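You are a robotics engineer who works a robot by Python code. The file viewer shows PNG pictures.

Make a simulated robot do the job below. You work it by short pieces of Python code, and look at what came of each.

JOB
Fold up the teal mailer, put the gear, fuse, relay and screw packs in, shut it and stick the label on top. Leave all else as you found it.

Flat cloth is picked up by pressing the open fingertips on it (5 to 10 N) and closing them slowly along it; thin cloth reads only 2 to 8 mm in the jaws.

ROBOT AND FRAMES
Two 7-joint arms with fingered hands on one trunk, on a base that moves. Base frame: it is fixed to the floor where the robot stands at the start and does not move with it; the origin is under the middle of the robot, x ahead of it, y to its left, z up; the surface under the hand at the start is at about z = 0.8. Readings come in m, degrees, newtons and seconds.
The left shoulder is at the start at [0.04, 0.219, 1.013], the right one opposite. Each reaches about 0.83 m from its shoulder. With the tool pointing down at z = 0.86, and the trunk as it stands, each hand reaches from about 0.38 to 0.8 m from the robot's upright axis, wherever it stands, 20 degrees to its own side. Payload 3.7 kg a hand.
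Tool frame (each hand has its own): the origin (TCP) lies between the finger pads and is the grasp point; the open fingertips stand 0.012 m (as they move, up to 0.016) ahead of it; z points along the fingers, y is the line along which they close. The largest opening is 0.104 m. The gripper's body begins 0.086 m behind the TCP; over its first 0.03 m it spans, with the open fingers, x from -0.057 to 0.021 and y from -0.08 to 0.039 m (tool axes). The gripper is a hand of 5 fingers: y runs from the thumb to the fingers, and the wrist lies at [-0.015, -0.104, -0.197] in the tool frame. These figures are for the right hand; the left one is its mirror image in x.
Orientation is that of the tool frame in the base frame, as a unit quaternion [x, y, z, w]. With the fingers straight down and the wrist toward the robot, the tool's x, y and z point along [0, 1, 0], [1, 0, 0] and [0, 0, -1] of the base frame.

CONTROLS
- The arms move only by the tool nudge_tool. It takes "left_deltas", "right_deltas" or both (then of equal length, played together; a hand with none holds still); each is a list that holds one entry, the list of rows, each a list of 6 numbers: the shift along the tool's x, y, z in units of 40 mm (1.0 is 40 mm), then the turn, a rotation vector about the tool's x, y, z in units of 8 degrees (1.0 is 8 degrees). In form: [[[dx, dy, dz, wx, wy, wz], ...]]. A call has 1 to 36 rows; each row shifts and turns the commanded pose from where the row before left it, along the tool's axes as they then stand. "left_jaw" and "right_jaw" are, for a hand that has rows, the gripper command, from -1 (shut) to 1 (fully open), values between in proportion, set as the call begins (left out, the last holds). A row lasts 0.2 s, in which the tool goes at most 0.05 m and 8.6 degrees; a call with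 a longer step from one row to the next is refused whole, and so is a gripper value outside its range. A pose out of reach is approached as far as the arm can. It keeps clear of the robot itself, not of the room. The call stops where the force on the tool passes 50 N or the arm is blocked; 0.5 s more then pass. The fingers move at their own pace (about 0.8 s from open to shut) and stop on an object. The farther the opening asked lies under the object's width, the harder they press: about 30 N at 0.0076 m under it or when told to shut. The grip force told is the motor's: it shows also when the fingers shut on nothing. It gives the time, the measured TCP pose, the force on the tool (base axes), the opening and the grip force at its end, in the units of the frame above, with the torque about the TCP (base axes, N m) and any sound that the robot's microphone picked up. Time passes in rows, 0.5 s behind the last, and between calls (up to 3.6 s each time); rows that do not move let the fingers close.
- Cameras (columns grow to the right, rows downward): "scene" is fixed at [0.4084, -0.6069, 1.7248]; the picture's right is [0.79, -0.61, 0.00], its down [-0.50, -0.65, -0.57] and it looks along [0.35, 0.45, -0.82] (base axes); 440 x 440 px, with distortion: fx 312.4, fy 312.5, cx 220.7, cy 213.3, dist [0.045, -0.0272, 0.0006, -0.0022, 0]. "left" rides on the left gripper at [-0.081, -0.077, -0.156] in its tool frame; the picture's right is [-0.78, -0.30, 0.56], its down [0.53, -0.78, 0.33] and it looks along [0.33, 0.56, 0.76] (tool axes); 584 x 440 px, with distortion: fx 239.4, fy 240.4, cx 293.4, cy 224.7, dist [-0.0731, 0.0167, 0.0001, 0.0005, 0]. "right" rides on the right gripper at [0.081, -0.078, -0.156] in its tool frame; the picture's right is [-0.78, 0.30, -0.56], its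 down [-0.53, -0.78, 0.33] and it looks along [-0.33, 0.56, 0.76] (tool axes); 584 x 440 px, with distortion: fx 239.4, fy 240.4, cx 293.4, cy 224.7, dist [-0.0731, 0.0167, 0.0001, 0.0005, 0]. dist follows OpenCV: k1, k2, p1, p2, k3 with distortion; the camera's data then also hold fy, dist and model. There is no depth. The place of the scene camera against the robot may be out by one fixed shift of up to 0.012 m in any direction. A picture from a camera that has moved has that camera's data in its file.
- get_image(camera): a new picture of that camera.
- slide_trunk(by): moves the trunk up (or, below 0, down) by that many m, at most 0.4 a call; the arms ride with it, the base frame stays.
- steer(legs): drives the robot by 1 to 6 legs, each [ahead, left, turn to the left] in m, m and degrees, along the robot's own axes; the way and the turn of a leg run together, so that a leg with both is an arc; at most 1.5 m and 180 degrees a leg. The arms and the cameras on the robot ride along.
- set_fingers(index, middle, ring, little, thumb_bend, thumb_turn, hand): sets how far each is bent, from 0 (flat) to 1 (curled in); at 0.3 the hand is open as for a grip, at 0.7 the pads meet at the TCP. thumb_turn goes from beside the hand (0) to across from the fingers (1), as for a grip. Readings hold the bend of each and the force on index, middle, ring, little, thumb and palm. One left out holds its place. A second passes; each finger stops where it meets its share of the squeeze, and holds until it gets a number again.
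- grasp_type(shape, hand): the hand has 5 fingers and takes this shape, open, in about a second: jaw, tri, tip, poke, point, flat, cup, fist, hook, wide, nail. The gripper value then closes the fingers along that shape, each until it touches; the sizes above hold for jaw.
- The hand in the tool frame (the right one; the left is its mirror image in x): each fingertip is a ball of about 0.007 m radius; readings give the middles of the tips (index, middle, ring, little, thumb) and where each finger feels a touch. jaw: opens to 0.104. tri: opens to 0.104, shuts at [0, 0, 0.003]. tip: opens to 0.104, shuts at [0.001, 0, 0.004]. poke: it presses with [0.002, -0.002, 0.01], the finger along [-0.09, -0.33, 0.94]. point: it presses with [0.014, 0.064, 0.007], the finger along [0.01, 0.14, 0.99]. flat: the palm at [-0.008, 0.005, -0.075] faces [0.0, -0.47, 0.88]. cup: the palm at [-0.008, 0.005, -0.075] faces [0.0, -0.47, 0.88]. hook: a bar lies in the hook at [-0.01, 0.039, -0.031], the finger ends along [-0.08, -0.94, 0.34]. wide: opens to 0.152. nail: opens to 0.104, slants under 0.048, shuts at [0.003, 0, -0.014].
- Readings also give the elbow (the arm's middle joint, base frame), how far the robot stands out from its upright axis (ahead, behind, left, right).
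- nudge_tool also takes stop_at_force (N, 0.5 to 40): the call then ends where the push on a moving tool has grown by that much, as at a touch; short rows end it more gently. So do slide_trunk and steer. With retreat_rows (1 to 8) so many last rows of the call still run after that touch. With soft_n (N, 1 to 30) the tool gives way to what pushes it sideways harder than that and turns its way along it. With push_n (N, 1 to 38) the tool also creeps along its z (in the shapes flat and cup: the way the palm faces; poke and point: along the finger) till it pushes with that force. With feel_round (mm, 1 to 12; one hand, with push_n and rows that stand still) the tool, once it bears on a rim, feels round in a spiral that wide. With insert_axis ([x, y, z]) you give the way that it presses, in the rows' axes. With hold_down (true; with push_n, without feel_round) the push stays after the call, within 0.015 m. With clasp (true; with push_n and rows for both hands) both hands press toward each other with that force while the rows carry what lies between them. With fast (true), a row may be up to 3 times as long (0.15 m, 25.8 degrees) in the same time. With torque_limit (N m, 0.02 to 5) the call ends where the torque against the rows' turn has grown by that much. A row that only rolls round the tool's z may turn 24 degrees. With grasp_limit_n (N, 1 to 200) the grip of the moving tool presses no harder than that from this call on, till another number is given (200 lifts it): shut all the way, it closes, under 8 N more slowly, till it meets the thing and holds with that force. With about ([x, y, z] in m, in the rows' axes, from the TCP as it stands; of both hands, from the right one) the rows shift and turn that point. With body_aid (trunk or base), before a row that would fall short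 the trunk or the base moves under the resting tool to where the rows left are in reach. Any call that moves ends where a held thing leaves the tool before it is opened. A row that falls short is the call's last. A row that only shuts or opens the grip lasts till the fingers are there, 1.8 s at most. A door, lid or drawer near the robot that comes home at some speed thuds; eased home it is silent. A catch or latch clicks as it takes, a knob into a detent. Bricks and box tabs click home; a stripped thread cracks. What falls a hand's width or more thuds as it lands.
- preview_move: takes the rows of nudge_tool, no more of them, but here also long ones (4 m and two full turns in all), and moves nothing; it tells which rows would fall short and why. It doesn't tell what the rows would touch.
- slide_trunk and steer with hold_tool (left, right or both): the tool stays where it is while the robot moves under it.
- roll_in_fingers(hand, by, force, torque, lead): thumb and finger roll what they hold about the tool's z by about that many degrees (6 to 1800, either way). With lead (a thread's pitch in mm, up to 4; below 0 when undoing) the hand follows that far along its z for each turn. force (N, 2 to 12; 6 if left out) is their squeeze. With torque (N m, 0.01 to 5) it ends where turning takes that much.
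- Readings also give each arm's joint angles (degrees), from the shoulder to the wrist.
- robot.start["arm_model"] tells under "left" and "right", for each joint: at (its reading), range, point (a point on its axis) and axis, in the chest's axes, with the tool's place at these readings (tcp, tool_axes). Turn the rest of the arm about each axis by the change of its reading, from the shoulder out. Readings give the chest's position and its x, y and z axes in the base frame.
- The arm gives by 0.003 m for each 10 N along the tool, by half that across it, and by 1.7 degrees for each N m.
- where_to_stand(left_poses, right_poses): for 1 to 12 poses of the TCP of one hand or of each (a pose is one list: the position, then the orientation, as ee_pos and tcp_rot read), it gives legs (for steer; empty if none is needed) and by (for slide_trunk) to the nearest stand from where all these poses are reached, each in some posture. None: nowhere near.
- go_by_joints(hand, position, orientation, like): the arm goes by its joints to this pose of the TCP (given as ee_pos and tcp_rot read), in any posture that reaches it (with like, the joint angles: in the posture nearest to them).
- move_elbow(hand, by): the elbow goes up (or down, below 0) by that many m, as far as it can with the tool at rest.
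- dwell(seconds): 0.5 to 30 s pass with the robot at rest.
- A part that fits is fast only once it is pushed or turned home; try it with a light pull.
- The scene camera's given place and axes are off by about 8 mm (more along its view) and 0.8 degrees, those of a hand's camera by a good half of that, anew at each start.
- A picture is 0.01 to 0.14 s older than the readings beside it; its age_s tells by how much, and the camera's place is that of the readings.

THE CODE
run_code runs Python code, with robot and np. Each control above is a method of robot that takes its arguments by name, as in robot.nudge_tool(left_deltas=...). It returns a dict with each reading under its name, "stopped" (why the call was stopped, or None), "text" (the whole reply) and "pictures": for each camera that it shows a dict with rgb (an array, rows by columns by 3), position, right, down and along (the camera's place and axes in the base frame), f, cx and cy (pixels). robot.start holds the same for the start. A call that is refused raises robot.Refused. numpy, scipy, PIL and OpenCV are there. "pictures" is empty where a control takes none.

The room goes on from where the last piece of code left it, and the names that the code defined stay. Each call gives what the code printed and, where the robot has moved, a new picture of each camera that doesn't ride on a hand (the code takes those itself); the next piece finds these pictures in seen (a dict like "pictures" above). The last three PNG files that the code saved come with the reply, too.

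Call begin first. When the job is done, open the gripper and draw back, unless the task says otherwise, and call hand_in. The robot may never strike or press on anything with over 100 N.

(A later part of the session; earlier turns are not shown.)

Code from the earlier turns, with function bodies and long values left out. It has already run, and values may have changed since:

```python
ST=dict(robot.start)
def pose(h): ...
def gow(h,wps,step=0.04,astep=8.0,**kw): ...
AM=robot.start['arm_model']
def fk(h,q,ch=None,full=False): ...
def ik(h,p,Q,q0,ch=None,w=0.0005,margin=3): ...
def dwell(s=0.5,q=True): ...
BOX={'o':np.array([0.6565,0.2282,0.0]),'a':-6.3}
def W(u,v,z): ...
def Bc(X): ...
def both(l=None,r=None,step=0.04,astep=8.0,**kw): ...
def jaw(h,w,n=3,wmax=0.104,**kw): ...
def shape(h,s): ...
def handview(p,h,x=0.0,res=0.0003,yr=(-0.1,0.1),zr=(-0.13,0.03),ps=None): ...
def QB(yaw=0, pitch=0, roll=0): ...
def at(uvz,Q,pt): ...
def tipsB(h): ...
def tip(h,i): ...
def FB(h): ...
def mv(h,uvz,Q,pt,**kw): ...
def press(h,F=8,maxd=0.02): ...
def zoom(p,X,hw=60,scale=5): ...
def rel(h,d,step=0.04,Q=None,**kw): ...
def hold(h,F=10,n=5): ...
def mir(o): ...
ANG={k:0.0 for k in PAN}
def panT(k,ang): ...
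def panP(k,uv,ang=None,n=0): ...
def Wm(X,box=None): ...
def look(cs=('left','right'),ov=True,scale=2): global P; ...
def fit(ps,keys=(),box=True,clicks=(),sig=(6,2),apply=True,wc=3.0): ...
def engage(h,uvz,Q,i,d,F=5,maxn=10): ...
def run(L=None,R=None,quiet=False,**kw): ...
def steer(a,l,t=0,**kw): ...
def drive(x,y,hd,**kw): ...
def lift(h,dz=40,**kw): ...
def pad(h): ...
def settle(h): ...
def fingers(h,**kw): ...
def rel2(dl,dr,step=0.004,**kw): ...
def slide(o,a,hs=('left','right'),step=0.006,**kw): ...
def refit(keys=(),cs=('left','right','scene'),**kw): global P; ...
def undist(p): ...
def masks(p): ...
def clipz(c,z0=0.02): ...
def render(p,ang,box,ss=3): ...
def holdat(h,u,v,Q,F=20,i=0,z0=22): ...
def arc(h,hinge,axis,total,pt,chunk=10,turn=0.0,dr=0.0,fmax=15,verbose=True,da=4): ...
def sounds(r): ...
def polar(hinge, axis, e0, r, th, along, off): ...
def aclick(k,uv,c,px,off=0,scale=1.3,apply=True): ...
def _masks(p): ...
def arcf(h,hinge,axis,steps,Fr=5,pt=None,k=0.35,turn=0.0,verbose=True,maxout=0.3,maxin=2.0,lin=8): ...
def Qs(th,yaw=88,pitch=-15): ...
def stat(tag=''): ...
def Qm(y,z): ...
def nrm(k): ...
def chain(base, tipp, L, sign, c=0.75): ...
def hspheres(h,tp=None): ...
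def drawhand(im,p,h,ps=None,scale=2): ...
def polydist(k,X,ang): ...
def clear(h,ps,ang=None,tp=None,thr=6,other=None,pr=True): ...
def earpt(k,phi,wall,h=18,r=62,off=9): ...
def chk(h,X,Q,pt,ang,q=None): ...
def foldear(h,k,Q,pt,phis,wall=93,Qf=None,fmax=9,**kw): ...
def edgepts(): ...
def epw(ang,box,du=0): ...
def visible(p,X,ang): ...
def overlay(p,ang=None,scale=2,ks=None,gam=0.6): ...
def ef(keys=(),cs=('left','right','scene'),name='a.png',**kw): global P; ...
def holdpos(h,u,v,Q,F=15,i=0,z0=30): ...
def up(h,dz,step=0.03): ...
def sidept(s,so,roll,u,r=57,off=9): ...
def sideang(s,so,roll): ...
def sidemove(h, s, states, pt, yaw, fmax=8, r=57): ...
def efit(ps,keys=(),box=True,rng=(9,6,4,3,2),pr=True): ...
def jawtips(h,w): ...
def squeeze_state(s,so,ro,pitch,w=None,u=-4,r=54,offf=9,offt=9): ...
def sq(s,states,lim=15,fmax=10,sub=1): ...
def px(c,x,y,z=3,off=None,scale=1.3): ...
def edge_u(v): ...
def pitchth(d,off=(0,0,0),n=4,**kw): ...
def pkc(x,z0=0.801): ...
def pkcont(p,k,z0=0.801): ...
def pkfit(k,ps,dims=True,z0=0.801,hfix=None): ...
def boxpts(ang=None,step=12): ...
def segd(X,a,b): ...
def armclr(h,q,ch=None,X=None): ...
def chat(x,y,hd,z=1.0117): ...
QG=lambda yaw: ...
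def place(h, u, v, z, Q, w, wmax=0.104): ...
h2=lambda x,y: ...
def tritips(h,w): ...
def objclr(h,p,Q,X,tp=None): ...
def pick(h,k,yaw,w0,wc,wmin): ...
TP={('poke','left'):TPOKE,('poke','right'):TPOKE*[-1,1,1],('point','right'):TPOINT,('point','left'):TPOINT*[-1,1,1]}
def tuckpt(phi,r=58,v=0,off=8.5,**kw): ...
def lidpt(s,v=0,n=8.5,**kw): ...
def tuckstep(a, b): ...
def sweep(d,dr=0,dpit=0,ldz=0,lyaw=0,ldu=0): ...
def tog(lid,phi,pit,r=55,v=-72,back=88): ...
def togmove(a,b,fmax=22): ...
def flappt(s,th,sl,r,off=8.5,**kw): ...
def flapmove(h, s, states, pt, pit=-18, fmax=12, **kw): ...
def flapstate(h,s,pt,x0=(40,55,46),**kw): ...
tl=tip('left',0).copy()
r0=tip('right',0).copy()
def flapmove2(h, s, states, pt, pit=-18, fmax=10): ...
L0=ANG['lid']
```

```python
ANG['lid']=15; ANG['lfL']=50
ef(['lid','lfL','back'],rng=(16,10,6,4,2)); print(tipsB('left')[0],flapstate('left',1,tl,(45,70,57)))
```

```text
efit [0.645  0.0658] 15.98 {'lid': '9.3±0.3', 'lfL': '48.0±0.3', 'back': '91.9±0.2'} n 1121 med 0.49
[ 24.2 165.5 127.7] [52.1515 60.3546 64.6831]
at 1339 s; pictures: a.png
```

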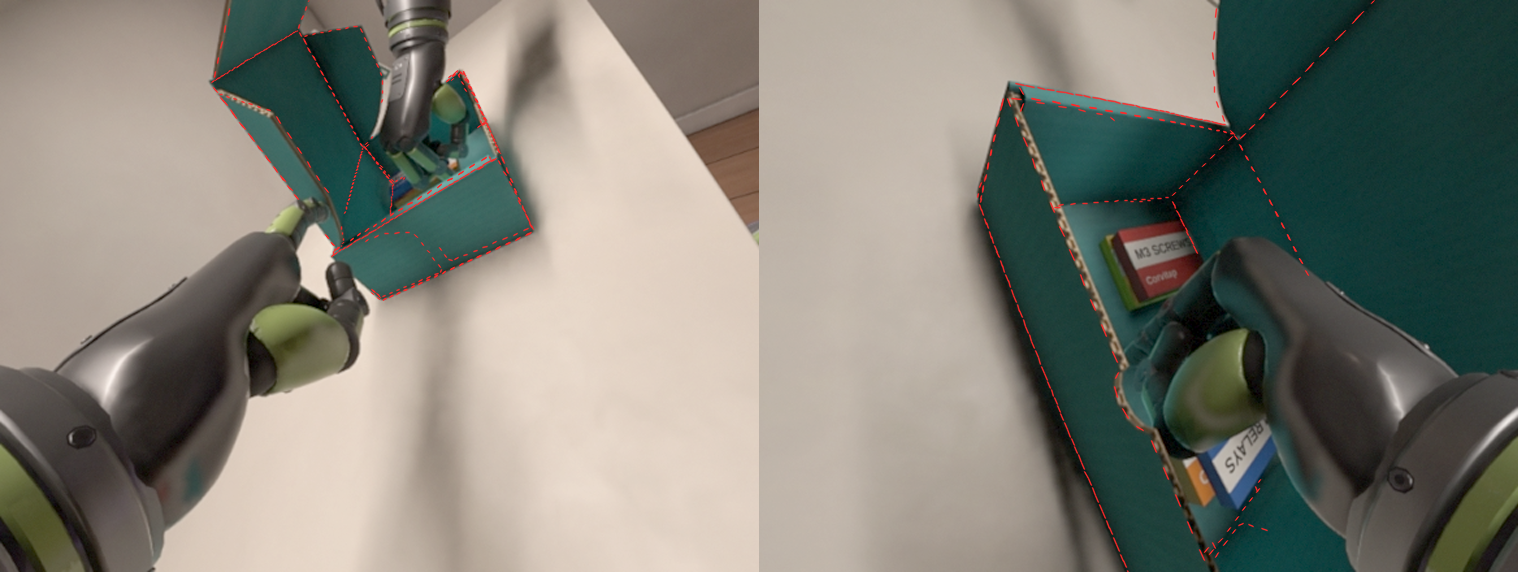

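```python
L0=ANG['lid']
ok=flapmove2('left',1,[(52,60.4,64.7,-76,8.5,L0),(62,72,52,-76,8.5,L0),(90,78,47,-76,8.5,L0-2)],tl)
ANG['lfL']=88; ef(['lid','lfL'],rng=(16,10,6,4,2)); print(tipsB('left')[0],flapstate('left',1,tl,(90,78,47)))
```

```text
62.0 L [ 1.2  1.4 -1. ] [1.5, 0.0, 0.0, 0.0, 0.1, 0.0] R [-4.5 -5.6 22.2] [21.7, 0.1, 0.0, 0.0, 0.0, 0.1]  
90.0 L [-0.6  1.4  0.1] [1.6, 0.0, 0.0, 0.0, 0.0, 0.0] R [-4.2 -5.9 21.6] [21.5, 0.1, 0.0, 0.0, 0.1, 0.0]  
efit [0.6446 0.0657] 15.84 {'lid': '3.2±0.1', 'lfL': '88.2±0.6'} n 1096 med 0.5
[ 16.5 125.1 153.1] [89.8975 74.4266 52.3044]
at 1343 s; pictures: scene, a.png
```

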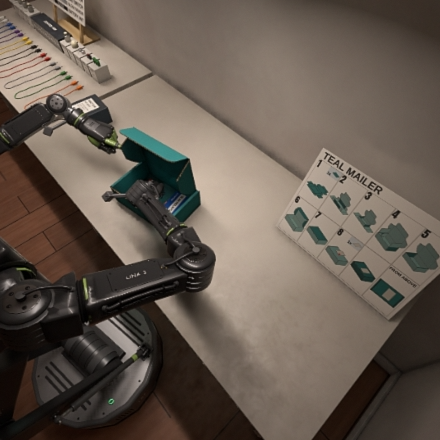

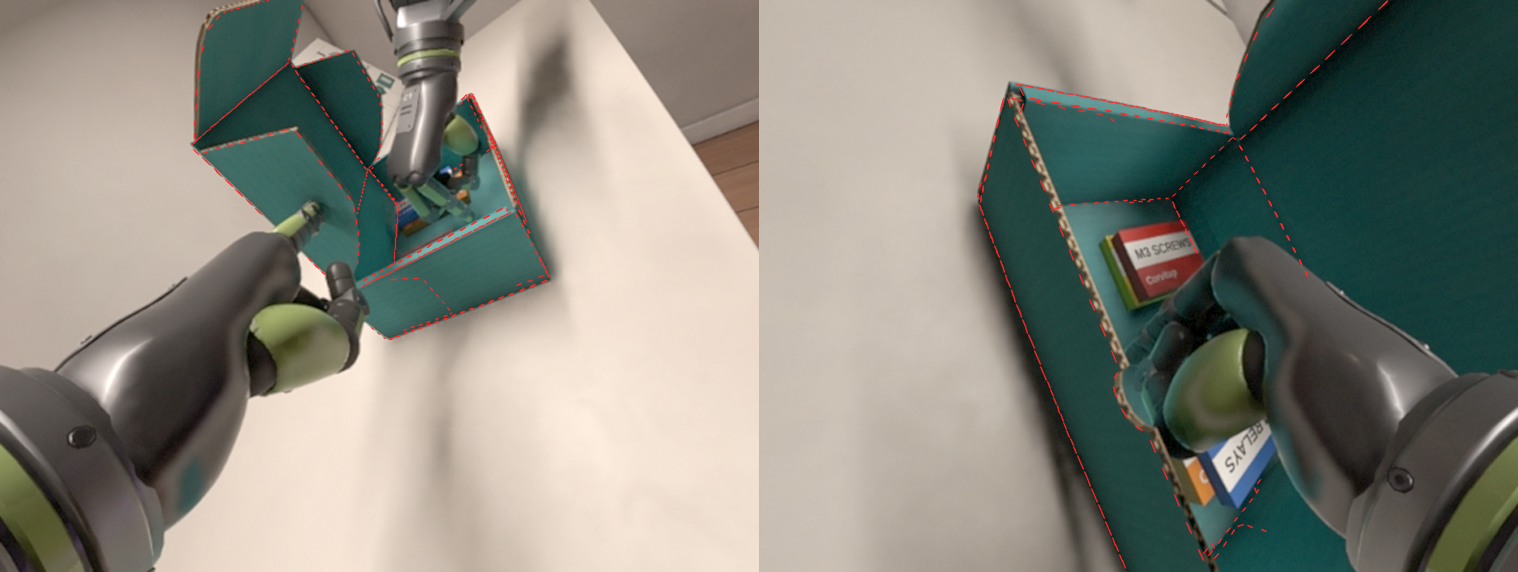

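```python
L0=ANG['lid']
ok=flapmove2('left',1,[(90,74.4,52,-76,8.5,L0),(117,78,46,-76,8.5,L0-2)],tl); dwell(1.5)
ANG['lfL']=115; ef(['lid','lfL'],rng=(10,6,4,2))
rel('left',(0,55,0),step=0.008,quiet=True); stat()
ANG['lfL']=87; ef(['lid','lfL','lfR','tuck'],rng=(10,6,4,2))
```

```text
117.0 L [-0.7  0.9 -1.1] [1.9, 0.1, 0.0, 0.0, 0.1, 0.1] R [-4.4 -5.3 21.1] [21.5, 0.1, 0.0, 0.0, 0.0, 0.0]  
efit [0.6443 0.0668] 16.37 {'lid': '-2.6±0.1', 'lfL': '109.1±0.3'} n 1121 med 0.48
 L [-0.  -0.1 -0.8] [0.0, 0.0, 0.0, 0.1, 0.1, 0.0] R [-0.9 -0.8 17.1] [17.8, 0.1, 0.0, 0.1, 0.0, 0.0]  
efit [0.6449 0.0669] 16.37 {'lid': '-2.3±0.1', 'lfL': '79.8±0.7', 'lfR': '90.3±1.4', 'tuck': '60.0±0.3'} n 1149 med 0.52
at 1350 s; pictures: scene, a.png
```

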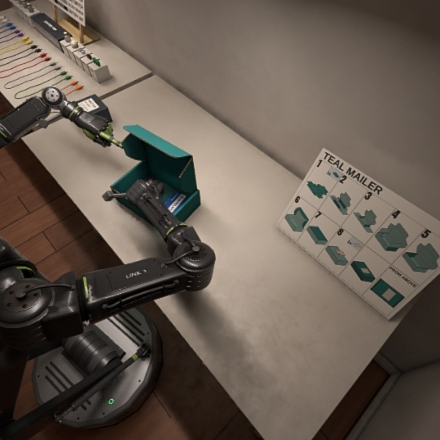

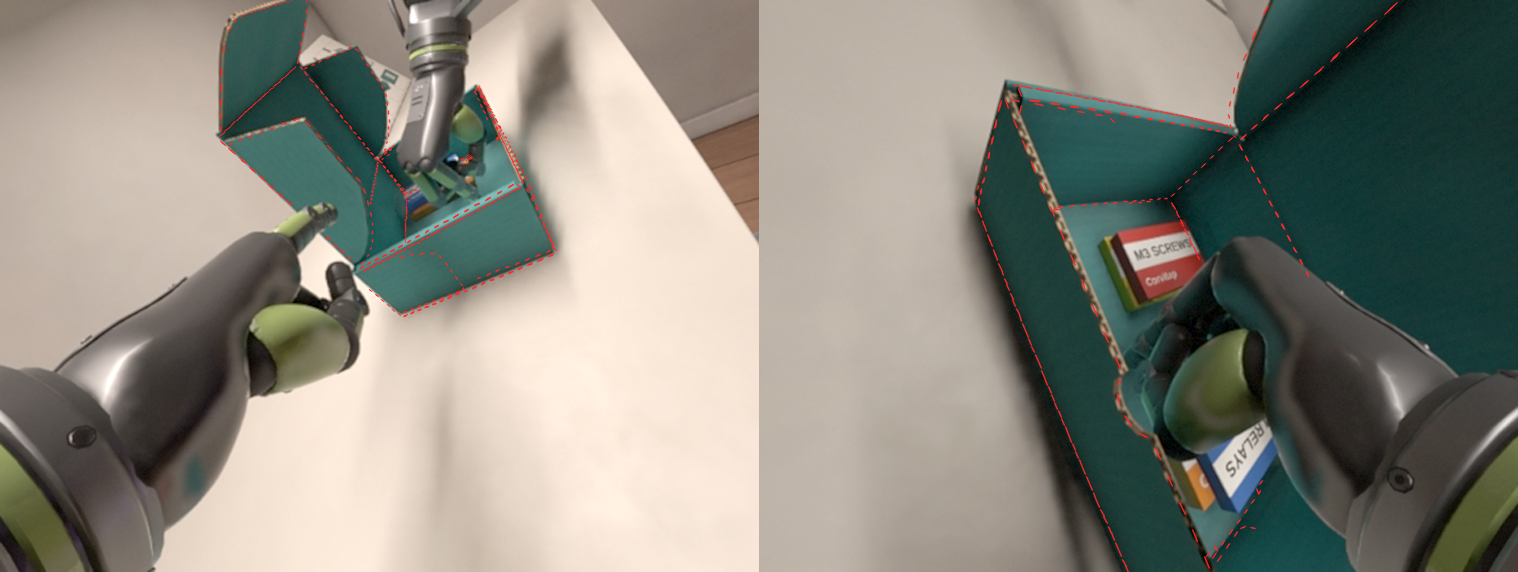

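```python
L0=ANG['lid']
ok=flapmove2('left',1,[(80,78,47,-76,24,L0),(100,78,47,-76,8.5,L0),(121,78,46,-76,8.5,L0-2)],tl); dwell(1.0)
ANG['lfL']=118; ef(['lid','lfL'],rng=(10,6,4,2))
rel('left',(0,58,0),step=0.008,quiet=True); stat()
ANG['lfL']=88; ef(['lid','lfL','lfR','tuck'],rng=(10,6,4,2))
```

```text
100.0 L [-1.1  1.1 -0.6] [1.0, 0.0, 0.0, 0.0, 0.0, 0.0] R [-1.  -2.5 20.5] [19.5, 0.0, 0.1, 0.0, 0.1, 0.0]  
121.0 L [-0.1  2.1 -0.2] [1.4, 0.1, 0.0, 0.1, 0.1, 0.0] R [-3.3 -3.4 19.3] [20.4, 0.0, 0.1, 0.0, 0.0, 0.0]  
efit [0.6443 0.0666] 15.98 {'lid': '-9.1±0.1', 'lfL': '113.0±0.3'} n 1151 med 0.53
 L [ 0.2 -0.4  0.2] [0.1, 0.1, 0.1, 0.0, 0.0, 0.0] R [-2.2 -3.1 19.7] [19.9, 0.0, 0.0, 0.0, 0.0, 0.1]  
efit [0.6444 0.0672] 16.0 {'lid': '-4.7±0.1', 'lfL': '85.5±0.5', 'lfR': '90.3±1.2', 'tuck': '61.1±0.3'} n 1149 med 0.49
at 1357 s; pictures: scene, a.png
```

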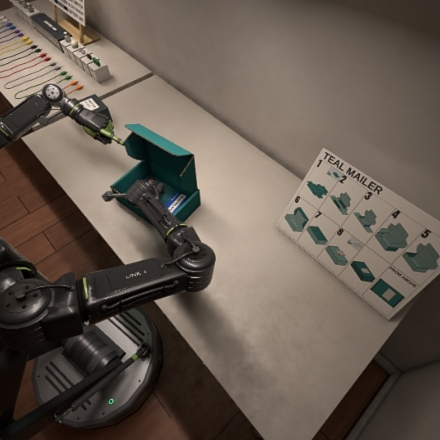

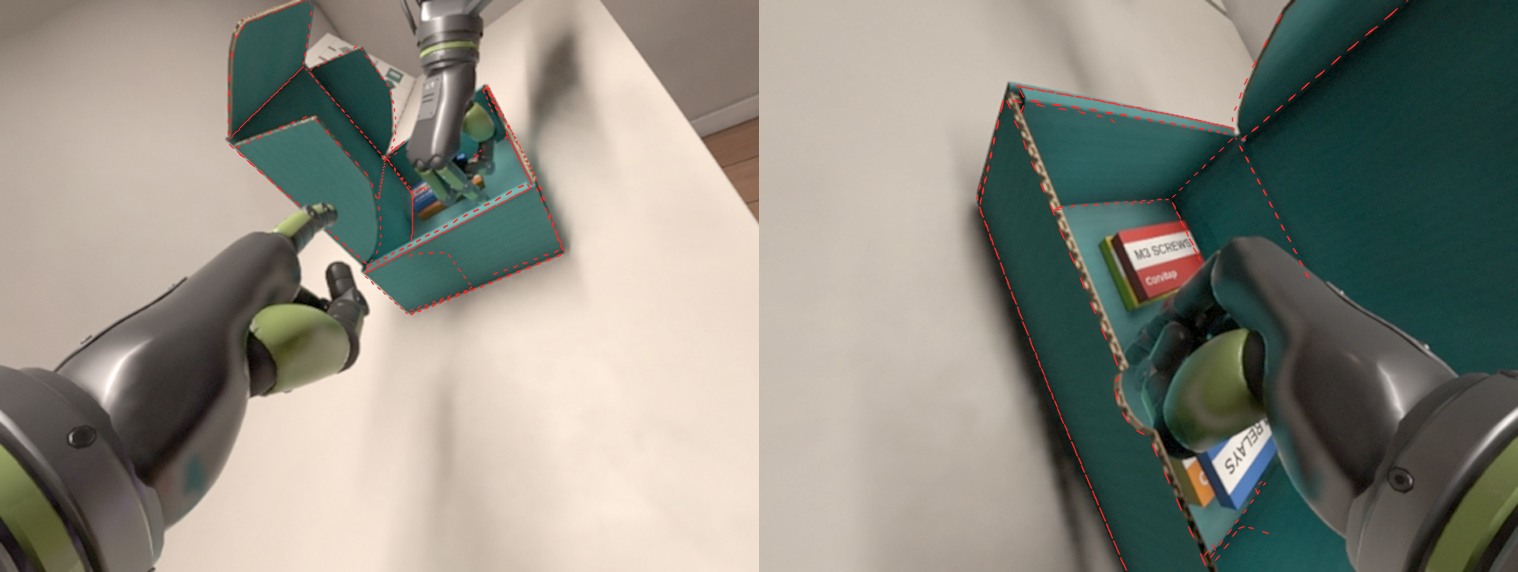

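```python
ok=flapmove2('left',1,[(84,78,46,-76,24,-5),(100,78,45,-76,8.5,-6),(119,78,44,-76,8.5,-10)],tl); dwell(1.0)
ANG['lfL']=116; ANG['lid']=-10; ef(['lid','lfL'],rng=(10,6,4,2))
rel('left',(0,58,0),step=0.008,quiet=True); stat()
rel('right',(0,0,14),step=0.004,quiet=True); rel('right',(0,0,30),step=0.01,quiet=True); rel('right',(-15,-5,70),step=0.02,quiet=True); stat()
both(at((-50,190,190),QB(-45,-10),tl),at((-140,-160,190),QB(30),r0),quiet=True); stat()
ANG['lfL']=88; ANG['lid']=-6; ef(['lid','lfL','lfR','tuck','back','front'],rng=(10,6,4,2))
```

```text
100.0 L [ 0.1  0.5 -0.2] [0.7, 0.0, 0.0, 0.1, 0.0, 0.1] R [ 2.5  1.8 17.5] [18.1, 0.0, 0.0, 0.0, 0.0, 0.0]  
119.0 L [ 0.2  1.3 -0.5] [2.0, 0.0, 0.1, 0.0, 0.0, 0.0] R [ 5.1  2.4 16.9] [16.5, 0.0, 0.0, 0.1, 0.0, 0.0]  
efit [0.6395 0.0622] 15.69 {'lid': '-8.7±0.1', 'lfL': '114.4±0.4'} n 1077 med 0.79
 L [-0.3 -0.1  1.5] [0.1, 0.0, 0.0, 0.1, 0.0, 0.0] R [ 1.7  0.2 13.2] [12.8, 0.0, 0.0, 0.0, 0.0, 0.1]  
 L [ 0.5 -0.8 -0.2] [0.1, 0.0, 0.1, 0.0, 0.0, 0.0] R [0.3 0.1 1.2] [0.1, 0.0, 0.0, 0.0, 0.0, 0.0]  
 L [ 1.1 -0.2  1.2] [0.1, 0.1, 0.1, 0.0, 0.0, 0.0] R [ 0.5 -0.8  0.3] [0.0, 0.0, 0.0, 0.1, 0.0, 0.0]  
efit [0.6389 0.0599] 15.58 {'lid': '-0.7±0.5', 'lfL': '86.8±0.4', 'lfR': '88.7±0.4', 'tuck': '60.7±0.3', 'back': '88.2±0.3', 'front': '87.3±0.2'} n 1655 med 0.49
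at 1370 s; pictures: scene, a.png
```

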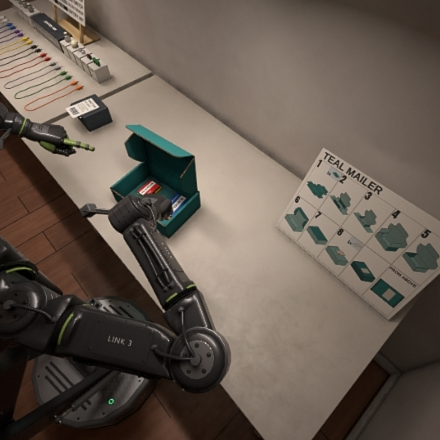

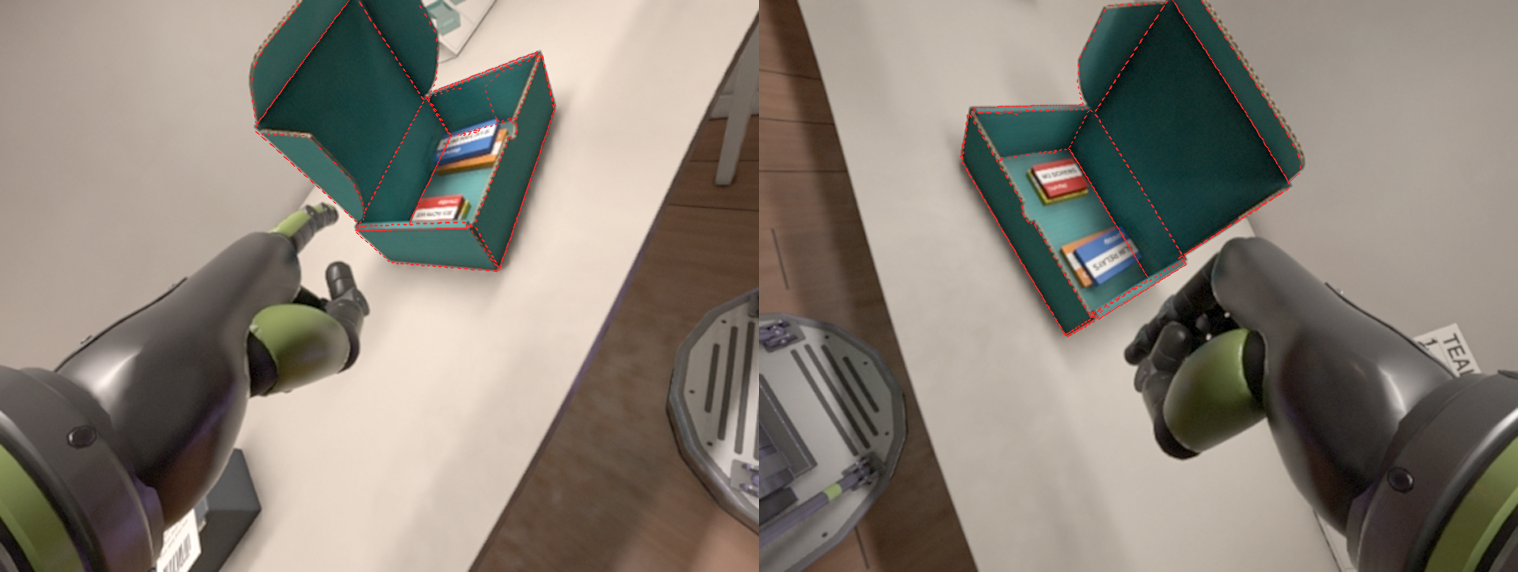

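```python
def cstate(al,phi,r,v=0,off=8.5,back=None):
    back=back or ANG['back']; a={**ANG,'back':back,'lid':180-al-back,'tuck':phi}
    return panP('tuck',(319+r,v),a,n=-off)[0],a
CS=[(92,61,48,0),(45,68,46,-25),(36,85,44,-40),(27,104,42,-52),(20,103,41,-55)]
for c in CS:
    X,a=cstate(*c[:3]); print(c,X.round(),'tip',panP('tuck',(391,0),a,n=-1.5)[0].round())
    for yaw in(15,30): print('   ',yaw,clear('right',at(X,QB(yaw,c[3]),r0),a,pr=False,thr=8))
l0=r0*[-1,1,1]; a=cstate(*CS[1][:3])[1]
for yaw in(-50,-70):
  for pit,rl in((0,0),(15,0)):
    print(yaw,pit,clear('left',at((92,0,62),QB(yaw,pit,rl),l0),a,TP['poke','left'],pr=False,thr=8,other=at(cstate(*CS[1][:3])[0],QB(15,-25),r0)))
rgL=np.array(AM['left']['range'])
for du in(-520,-570):
  for dv in(-40,40):
    for dh in(0,-20):
      for dz in(0.0,0.12):
        b=W(du/1000,dv/1000,0); ch=chat(b[0],b[1],BOX['a']+dh,1.0117+dz); q=ST['right_joint angles']; E=0; mg=99
        for c in CS:
            q,e=ik('right',*at(cstate(*c[:3])[0],QB(22,c[3]),r0),q,ch); E=max(E,e); mg=min(mg,np.minimum(q-rgL[:,0],rgL[:,1]-q).min())
        wr=ch[1].T@(fk('right',q,ch,True)[2][5]-ch[0])
        ql,el=ik('left',*at((92,0,62),QB(-60,5),l0),ST['left_joint angles'],ch)
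        if E<0.003 and el<0.003: print(du,dv,dh,dz,'R',q.round(),round(mg),wr.round(2),'L',ql.round())
```

```text
(92, 61, 48, 0) [ 53.   0. 270.] tip [ 29.   0. 277.]
    15 {('index3', 'tuck'): 1}
    30 {('index3', 'tuck'): 1}
(45, 68, 46, -25) [-74.   0. 182.] tip [-95.   0. 165.]
    15 {('index3', 'tuck'): 1}
    30 {('index3', 'tuck'): 1}
(36, 85, 44, -40) [-80.   0. 145.] tip [-93.   0. 120.]
    15 {('index3', 'tuck'): 1}
    30 {('index3', 'tuck'): 1}
(27, 104, 42, -52) [-75.   0. 113.] tip [-75.   0.  82.]
    15 {('index3', 'tuck'): 1}
    30 {('index3', 'tuck'): 1}
(20, 103, 41, -55) [-78.   0.  94.] tip [-75.   0.  63.]
    15 {('index3', 'tuck'): 1}
    30 {('index3', 'tuck'): 1, ('ring1', 'tuck'): 8, ('ring2', 'tuck'): 8}
-50 0 {('index2', 'back'): -1, ('index3', 'back'): -7, ('index2', 'lid'): -2, ('index3', 'lid'): -3, ('thumb1', 'lid'): -2, ('thumb2', 'lid'): -7, ('thumb3', 'lid'): -6, ('cam', 'oth_middle1'): 11}
-50 15 {('index2', 'back'): 1, ('index3', 'back'): -7, ('index2', 'lid'): 1, ('index3', 'lid'): -2, ('thumb2', 'lid'): 2, ('thumb3', 'lid'): 3}
-70 0 {('index2', 'back'): -1, ('index3', 'back'): -5, ('index2', 'lid'): -2, ('index3', 'lid'): -2, ('thumb2', 'lid'): -1, ('thumb3', 'lid'): 0}
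-70 15 {('index2', 'back'): 0, ('index3', 'back'): -5, ('index2', 'lid'): -1, ('index3', 'lid'): -2, ('thumb2', 'lid'): 5, ('thumb3', 'lid'): 6}
-520 -40 0 0.0 R [  80.   25. -102.  135.  -20.  -90.   95.] 8 [ 0.24 -0.06 -0.09] L [ 81.  13. -57.  57.  77. -81. -22.]
-520 -40 0 0.12 R [  64.   25. -111.  122.  -41.  -84.  102.] 13 [ 0.24 -0.06 -0.21] L [ 75.  16. -72.  57.  84. -64. -25.]
-520 -40 -20 0.12 R [ 53.  12. -98. 110. -42. -60.  92.] 5 [ 0.25  0.02 -0.21] L [ 57.  46. -49.  84.  73. -71. -13.]
-520 40 0 0.12 R [ 51.  44. -98. 129. -49. -68.  99.] 5 [ 0.24 -0.14 -0.21] L [ 75.   4. -70.  47.  78. -64. -22.]
-520 40 -20 0.0 R [ 57.  25. -78. 128. -17. -56.  72.] 8 [ 0.27 -0.05 -0.09] L [ 75.  34. -53.  78.  73. -83.  -4.]
-520 40 -20 0.12 R [ 38.  25. -79. 116. -42. -41.  81.] 18 [ 0.27 -0.05 -0.21] L [ 63.  35. -56.  78.  68. -70.  -6.]
-570 -40 0 0.0 R [ 71.  28. -90. 127. -20. -76.  88.] 17 [ 0.29 -0.06 -0.09] L [ 89.   0. -53.  24.  76. -78. -41.]
-570 -40 0 0.12 R [ 58.  28. -98. 115. -41. -70.  99.] 21 [ 0.29 -0.06 -0.21] L [ 77.   0. -54.  24.  74. -68. -45.]
-570 40 -20 0.12 R [ 31.  17. -64. 107. -33. -29.  65.] 5 [ 0.32 -0.03 -0.21] L [ 67.  29. -54.  61.  70. -69. -18.]
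at 1370 s; pictures: none, as the robot has not moved
```

```python
TPR=np.array(ST['right_fingertips']); TPL=TPR*[-1,1,1]
shape('left','jaw'); mv('left',(-120,200,200),QB(-35),(0,0,0),quiet=True); shape('left','poke')
b=W(-0.55,0.0,0); drive(b[0],b[1],BOX['a']-12,hold_tool='both'); l0=tip('left',0).copy(); print(l0,np.array(ST['left_fingertips']).round(3).tolist())
ef(['lid','tuck','back'],rng=(9,6,4,2))
a=cstate(*CS[1][:3])[1]
for yaw in(-55,-70):
  for pit,rl in((0,0),(15,0),(25,0)):
    t=at((94,10,62),QB(yaw,pit,rl),l0); q,e=ik('left',*t,ST['left_joint angles'])
    print(yaw,pit,q.round(),round(e,4),clear('left',t,a,pr=False,thr=10,other=at(cstate(*CS[1][:3])[0],QB(25,-25),r0)))
q=ST['right_joint angles']
for c in CS:
    q,e=ik('right',*at(cstate(*c[:3])[0],QB(25,c[3]),r0),q); print(c,q.round(),round(e,4))
```

```text
base [0.1065, -0.0803, 3.4] None
[-0.0029  0.0015  0.0032] [[-0.003, 0.002, 0.003], [0.009, -0.003, -0.047], [0.025, -0.007, -0.055], [0.036, -0.009, -0.062], [-0.005, -0.003, -0.041]]
efit [0.6401 0.0601] 15.43 {'lid': '0.4±0.5', 'tuck': '59.5±0.4', 'back': '87.7±0.3'} n 1639 med 0.48
-55 0 [ 62.  28. -52.  68.  67. -65. -16.] 0.0 {('index2', 'back'): 3, ('index3', 'back'): 1, ('thumb2', 'back'): 9, ('index2', 'lid'): 3, ('index3', 'lid'): 3, ('thumb1', 'lid'): 1, ('thumb2', 'lid'): -4, ('thumb3', 'lid'): -3, ('cam', 'oth_middle1'): 24}
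-55 15 [ 71.  18. -56.  51.  65. -78. -18.] 0.0 {('index2', 'back'): 6, ('index3', 'back'): 1, ('index2', 'lid'): 6, ('index3', 'lid'): 6, ('thumb2', 'lid'): 4, ('thumb3', 'lid'): 5}
-55 25 [ 77.   8. -58.  32.  62. -83. -24.] 0.0 {('index2', 'back'): 7, ('index3', 'back'): 1, ('index2', 'lid'): 8, ('index3', 'lid'): 8, ('thumb2', 'lid'): 8, ('thumb3', 'lid'): 9}
-70 0 [ 64.  24. -48.  58.  76. -71. -38.] 0.0 {('index2', 'back'): 1, ('index3', 'back'): 1, ('thumb2', 'back'): 8, ('thumb3', 'back'): 9, ('index2', 'lid'): 2, ('index3', 'lid'): 2, ('thumb1', 'lid'): 9, ('thumb2', 'lid'): 0, ('thumb3', 'lid'): 1}
-70 15 [ 72.  15. -55.  44.  69. -80. -37.] 0.0 {('index2', 'back'): 3, ('index3', 'back'): 1, ('index2', 'lid'): 3, ('index3', 'lid'): 3, ('thumb2', 'lid'): 6, ('thumb3', 'lid'): 7}
-70 25 [ 78.   6. -57.  27.  64. -84. -41.] 0.0 {('index2', 'back'): 4, ('index3', 'back'): 1, ('index2', 'lid'): 5, ('index3', 'lid'): 5, ('thumb2', 'lid'): 10}
(92, 61, 48, 0) [101.  -3. -80.  54.  80. -69.  22.] 0.0
(45, 68, 46, -25) [ 72.  20. -76. 117.  26. -69.  60.] 0.0
(36, 85, 44, -40) [ 57.  24. -79. 121.  -5. -59.  68.] 0.0
(27, 104, 42, -52) [ 44.  25. -79. 115. -34. -47.  79.] 0.0
(20, 103, 41, -55) [ 39.  25. -79. 113. -44. -44.  85.] 0.0
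at 1376 s; pictures: scene, a.png
```

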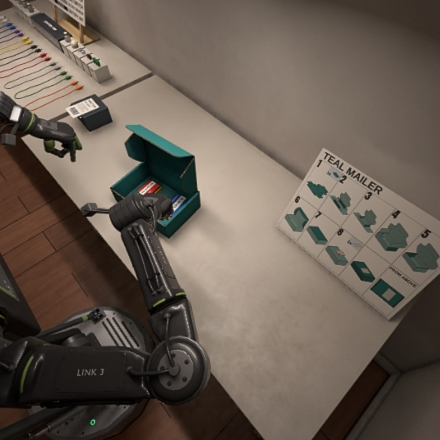

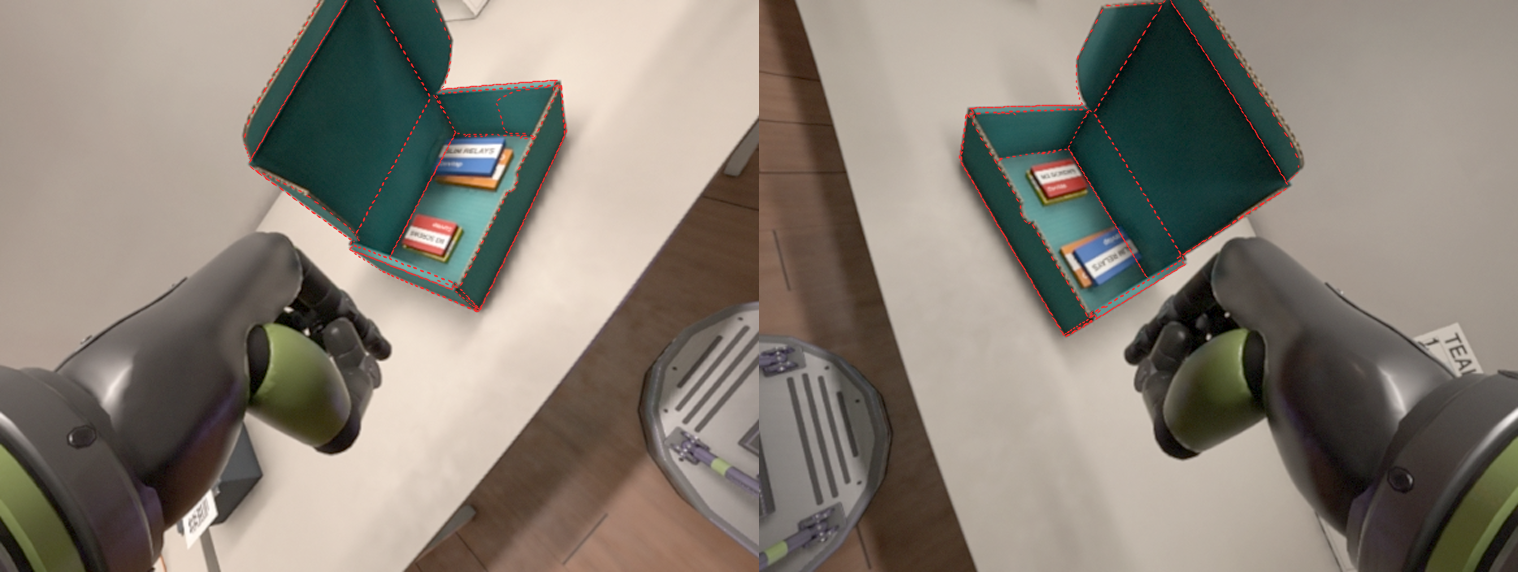

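```python
def cmove(states,yaw=25,fmax=14,v=0,back=None,da=3.0):
    # al, phi, r, pitch
    for a,b in zip(states[:-1],states[1:]):
        a=np.array(a,float);b=np.array(b,float); n=max(2,int(np.ceil(max(abs(b[0]-a[0]),abs(b[1]-a[1])/1.5)/da)))
        path=[at(cstate(x[0],x[1],x[2],v=v,back=back)[0],QB(yaw,x[3]),r0) for x in np.linspace(a,b,n+1)[1:]]
        run(R=path,quiet=True); stat(str(b[:2])); err=np.linalg.norm(pose('right')[0]-path[-1][0])
        if np.linalg.norm(FB('right'))>fmax or ST['stopped'] or err>0.012: print('ABORT',err); return False
    return True
X0=cstate(92,60,47)[0]
gow('right',[at((-90,-110,310),QB(25,0),r0),at(X0+[0,0,32],QB(25,0),r0)],quiet=True); stat()
mv('right',X0+[1,0,3],QB(25,0),r0,quiet=True,step=0.01); stat()
ok=cmove([(92,60,47,0),(72,66,46,-10),(48,67,45,-24)],back=89)
ANG.update(cstate(48,67,45,back=90)[1]); ef(['lid','tuck','lfL'],rng=(16,10,6,4,2)); print(tipsB('right')[0])
```

```text
L [ 0.4  0.5 -0.1] [0.1, 0.1, 0.0, 0.1, 0.1, 0.0] R [-0.4  0.3  0.3] [0.1, 0.0, 0.0, 0.0, 0.0, 0.0]  
 L [ 0.2 -0.3  0. ] [0.0, 0.1, 0.0, 0.1, 0.0, 0.1] R [-0.1 -0.2  0.1] [0.0, 0.0, 0.0, 0.0, 0.0, 0.0]  
[72. 66.] L [-0.4 -0.3  0.1] [0.1, 0.0, 0.0, 0.1, 0.0, 0.1] R [ 1.  -0.3  0.2] [1.0, 0.0, 0.1, 0.1, 0.0, 0.0]  
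[48. 67.] L [ 0.3  0.7 -1.1] [0.0, 0.0, 0.0, 0.1, 0.0, 0.0] R [ 0.  -1.4  2. ] [2.1, 0.0, 0.0, 0.0, 0.1, 0.0]  
efit [0.6392 0.0595] 15.13 {'lid': '37.5±0.2', 'tuck': '84.3±1.5', 'lfL': '86.4±0.8'} n 972 med 0.47
[-66.8  -0.6 190.7]
at 1384 s; pictures: scene, a.png
```

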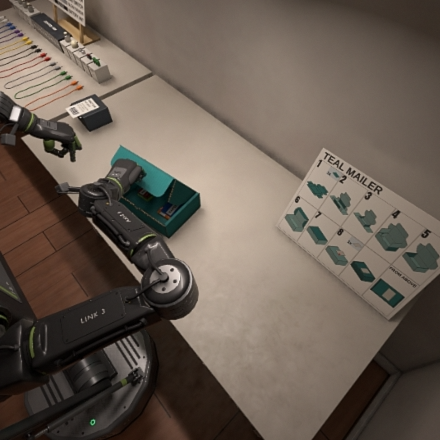

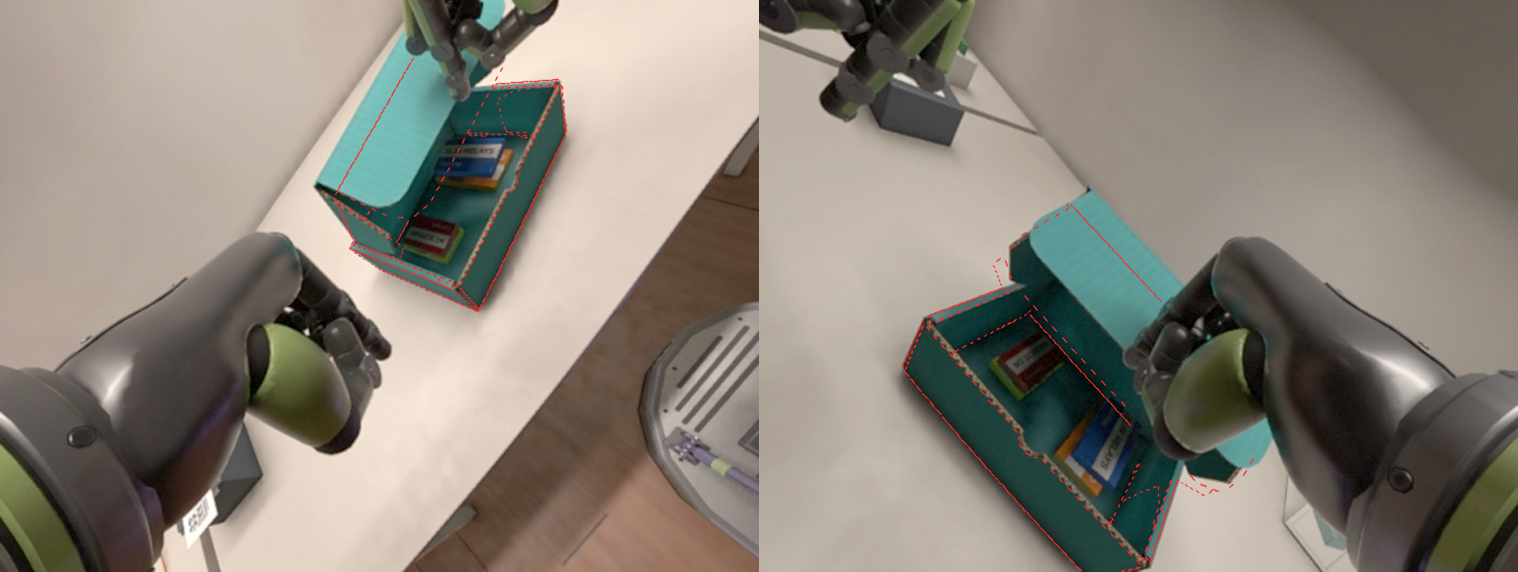

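```python
ANG['lid']=30; ANG['tuck']=76
ef(['lid','tuck','back'],rng=(16,10,6,4,2)); X=tipsB('right')[0]; cr=lidpt(159,0,n=0); print(X,cr,np.linalg.norm(X-cr)); look(ov=True)
```

```text
efit [0.6393 0.0594] 15.12 {'lid': '26.5±0.6', 'tuck': '88.1±1.3', 'back': '92.7±0.4'} n 1115 med 0.46
[-66.8  -0.5 190.7] [  0.8398   0.     218.2229] 73.02673932463277
at 1384 s; pictures: a.png, left.png, right.png
```

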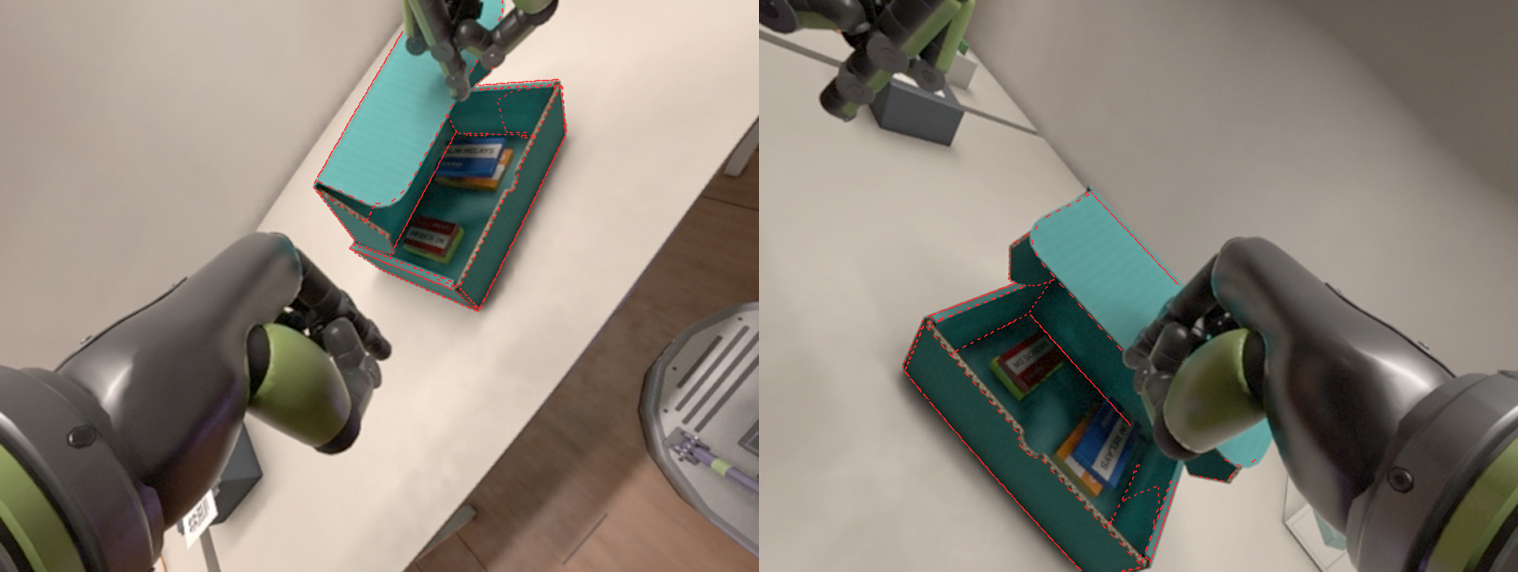

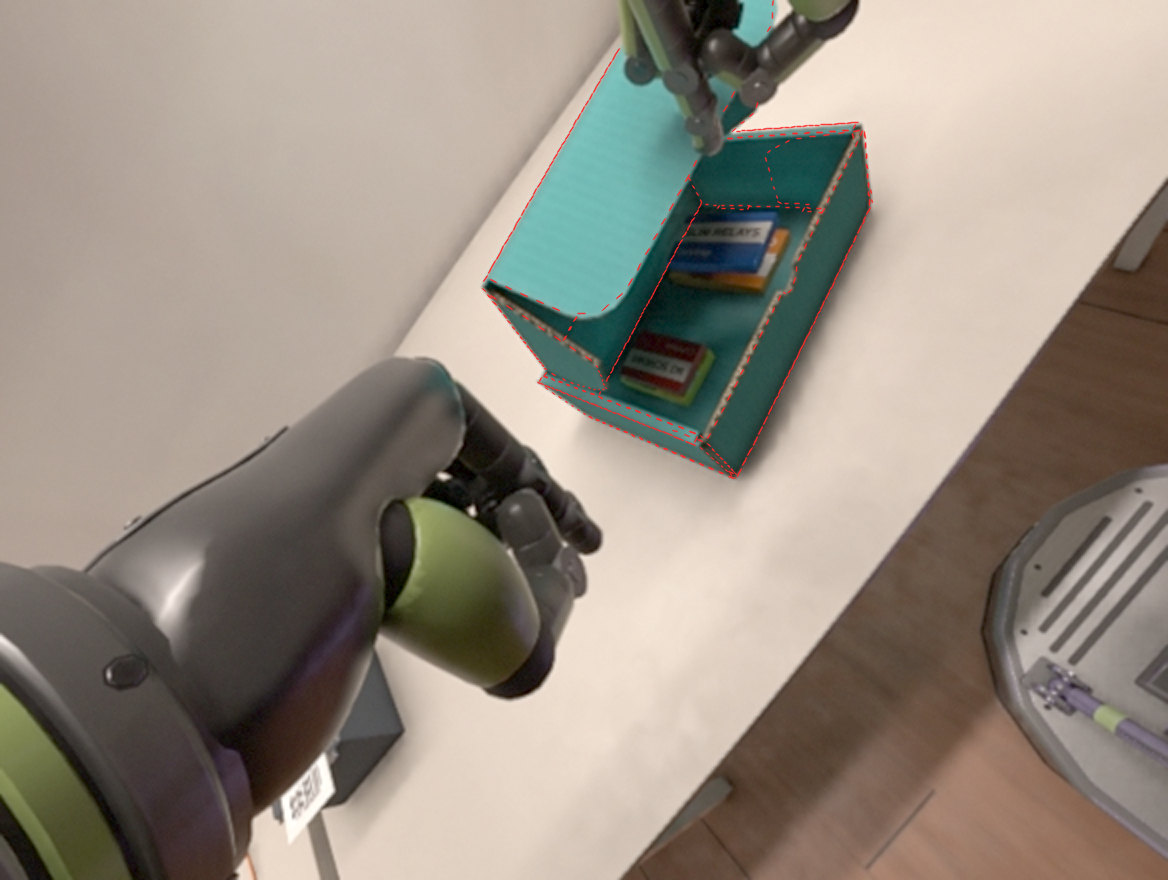

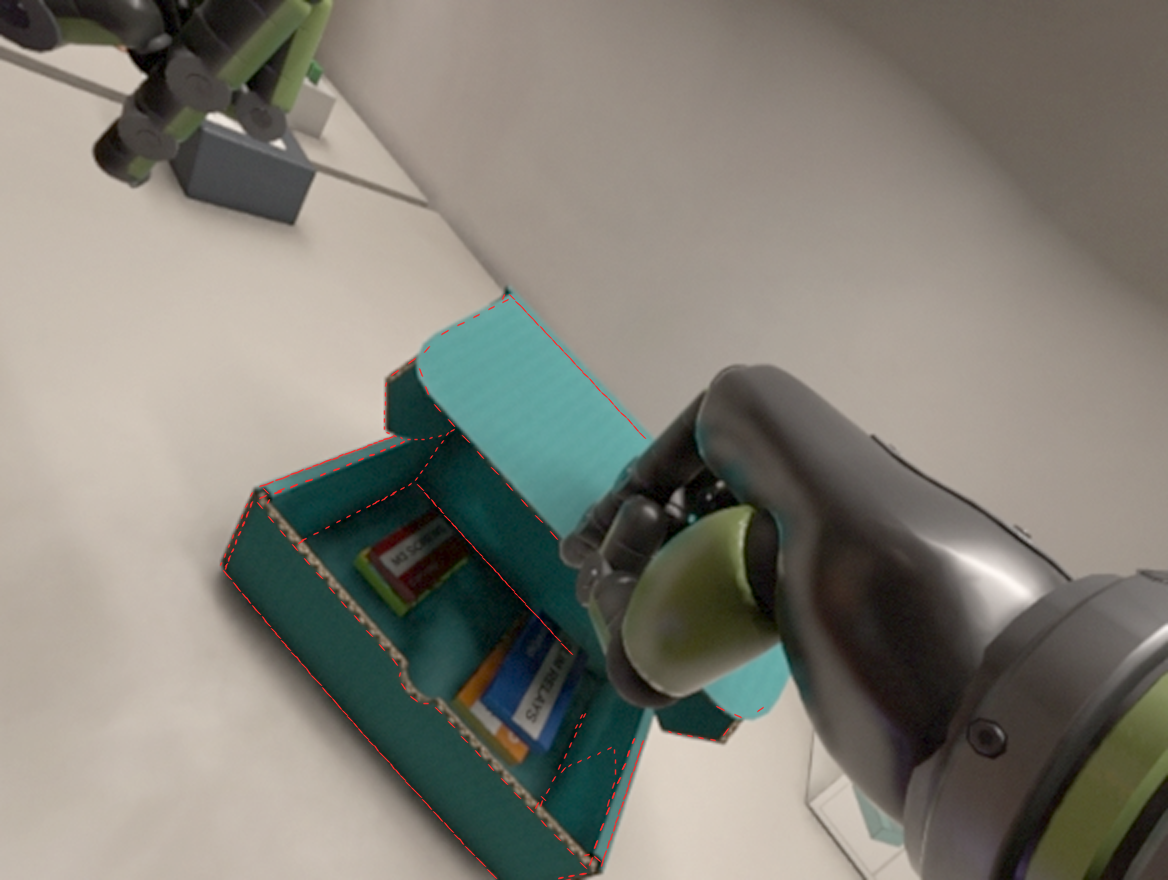

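```python
gow('right',[at((-52,0,222),QB(25,-18),r0),at((-15,0,265),QB(25,-10),r0),at((0,0,300),QB(25,-5),r0)],quiet=True,step=0.008); stat()
ANG['lid']=12; ANG['tuck']=62; ANG['back']=90
ef(['lid','tuck','back','lfL','lfR'],rng=(20,14,10,6,4,2))
def lstate(al,s=146,v=0,off=8.5,back=None,phi=None):
    back=back or ANG['back']; a={**ANG,'back':back,'lid':180-al-back,'tuck':phi or ANG['tuck']}
    return panP('lid',(160+s,v),a,n=-off)[0],a
tL=at((-92,25,45),QB(-40,-35),l0); q,e=ik('left',*tL,ST['left_joint angles']); print(q.round(),e)
q=ST['right_joint angles']
for al,pit in((80,5),(60,0),(40,-10),(30,-12)):
    X,a=lstate(al,v=-10); t=at(X,QB(25,pit),r0); q,e=ik('right',*t,q); print(al,X.round(),q.round(),round(e,4),clear('right',t,a,pr=False,other=tL),clear('left',tL,a,pr=False))
```

```text
L [-0.1  0.   1. ] [0.0, 0.0, 0.0, 0.1, 0.1, 0.1] R [-0.8 -0.3  0.4] [0.0, 0.0, 0.0, 0.0, 0.0, 0.0]  
efit [0.6393 0.0602] 14.96 {'lid': '8.5±0.6', 'tuck': '67.4±0.3', 'back': '92.5±0.4', 'lfL': '86.9±0.4', 'lfR': '87.5±0.7'} n 1236 med 0.56
[ -2.  38. -23. 130.  16. -37.  20.] 5.0036443912696144e-06
80 [ 62. -10. 225.] [101.  -5. -88.  47.  88. -67.  18.] 0.0 {('index3', 'lid'): 0} {('index2', 'front'): 2, ('index3', 'front'): -1, ('middle1', 'front'): 1, ('middle2', 'front'): -4, ('middle3', 'front'): 3, ('ring1', 'front'): 3, ('ring2', 'front'): -5, ('ring3', 'front'): 0, ('little2', 'front'): 0, ('little3', 'front'): 0}
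60 [ 13. -10. 210.] [100.   7. -90.  75.  78. -63.  37.] 0.0 {('index3', 'lid'): 0} {('index2', 'front'): 2, ('index3', 'front'): -1, ('middle1', 'front'): 1, ('middle2', 'front'): -4, ('middle3', 'front'): 3, ('ring1', 'front'): 3, ('ring2', 'front'): -5, ('ring3', 'front'): 0, ('little2', 'front'): 0, ('little3', 'front'): 0}
40 [-28. -10. 180.] [ 94.  16. -90.  98.  57. -59.  56.] 0.0 {('index3', 'lid'): 1} {('index2', 'front'): 2, ('index3', 'front'): -1, ('middle1', 'front'): 1, ('middle2', 'front'): -4, ('middle3', 'front'): 3, ('ring1', 'front'): 3, ('ring2', 'front'): -5, ('ring3', 'front'): 0, ('little2', 'front'): 0, ('little3', 'front'): 0, ('palm', 'tuck'): 6}
30 [-44. -10. 160.] [ 92.  18. -91. 104.  50. -60.  62.] 0.0 {('index3', 'lid'): 1} {('index2', 'front'): 2, ('index3', 'front'): -1, ('middle1', 'front'): 1, ('middle2', 'front'): -4, ('middle3', 'front'): 3, ('ring1', 'front'): 3, ('ring2', 'front'): -5, ('ring3', 'front'): 0, ('little2', 'front'): 0, ('little3', 'front'): 0, ('index1', 'tuck'): -8, ('palm', 'tuck'): -14, ('middle1', 'tuck'): -7, ('ring1', 'tuck'): -3, ('little1', 'tuck'): 1}
at 1388 s; pictures: scene, a.png
```

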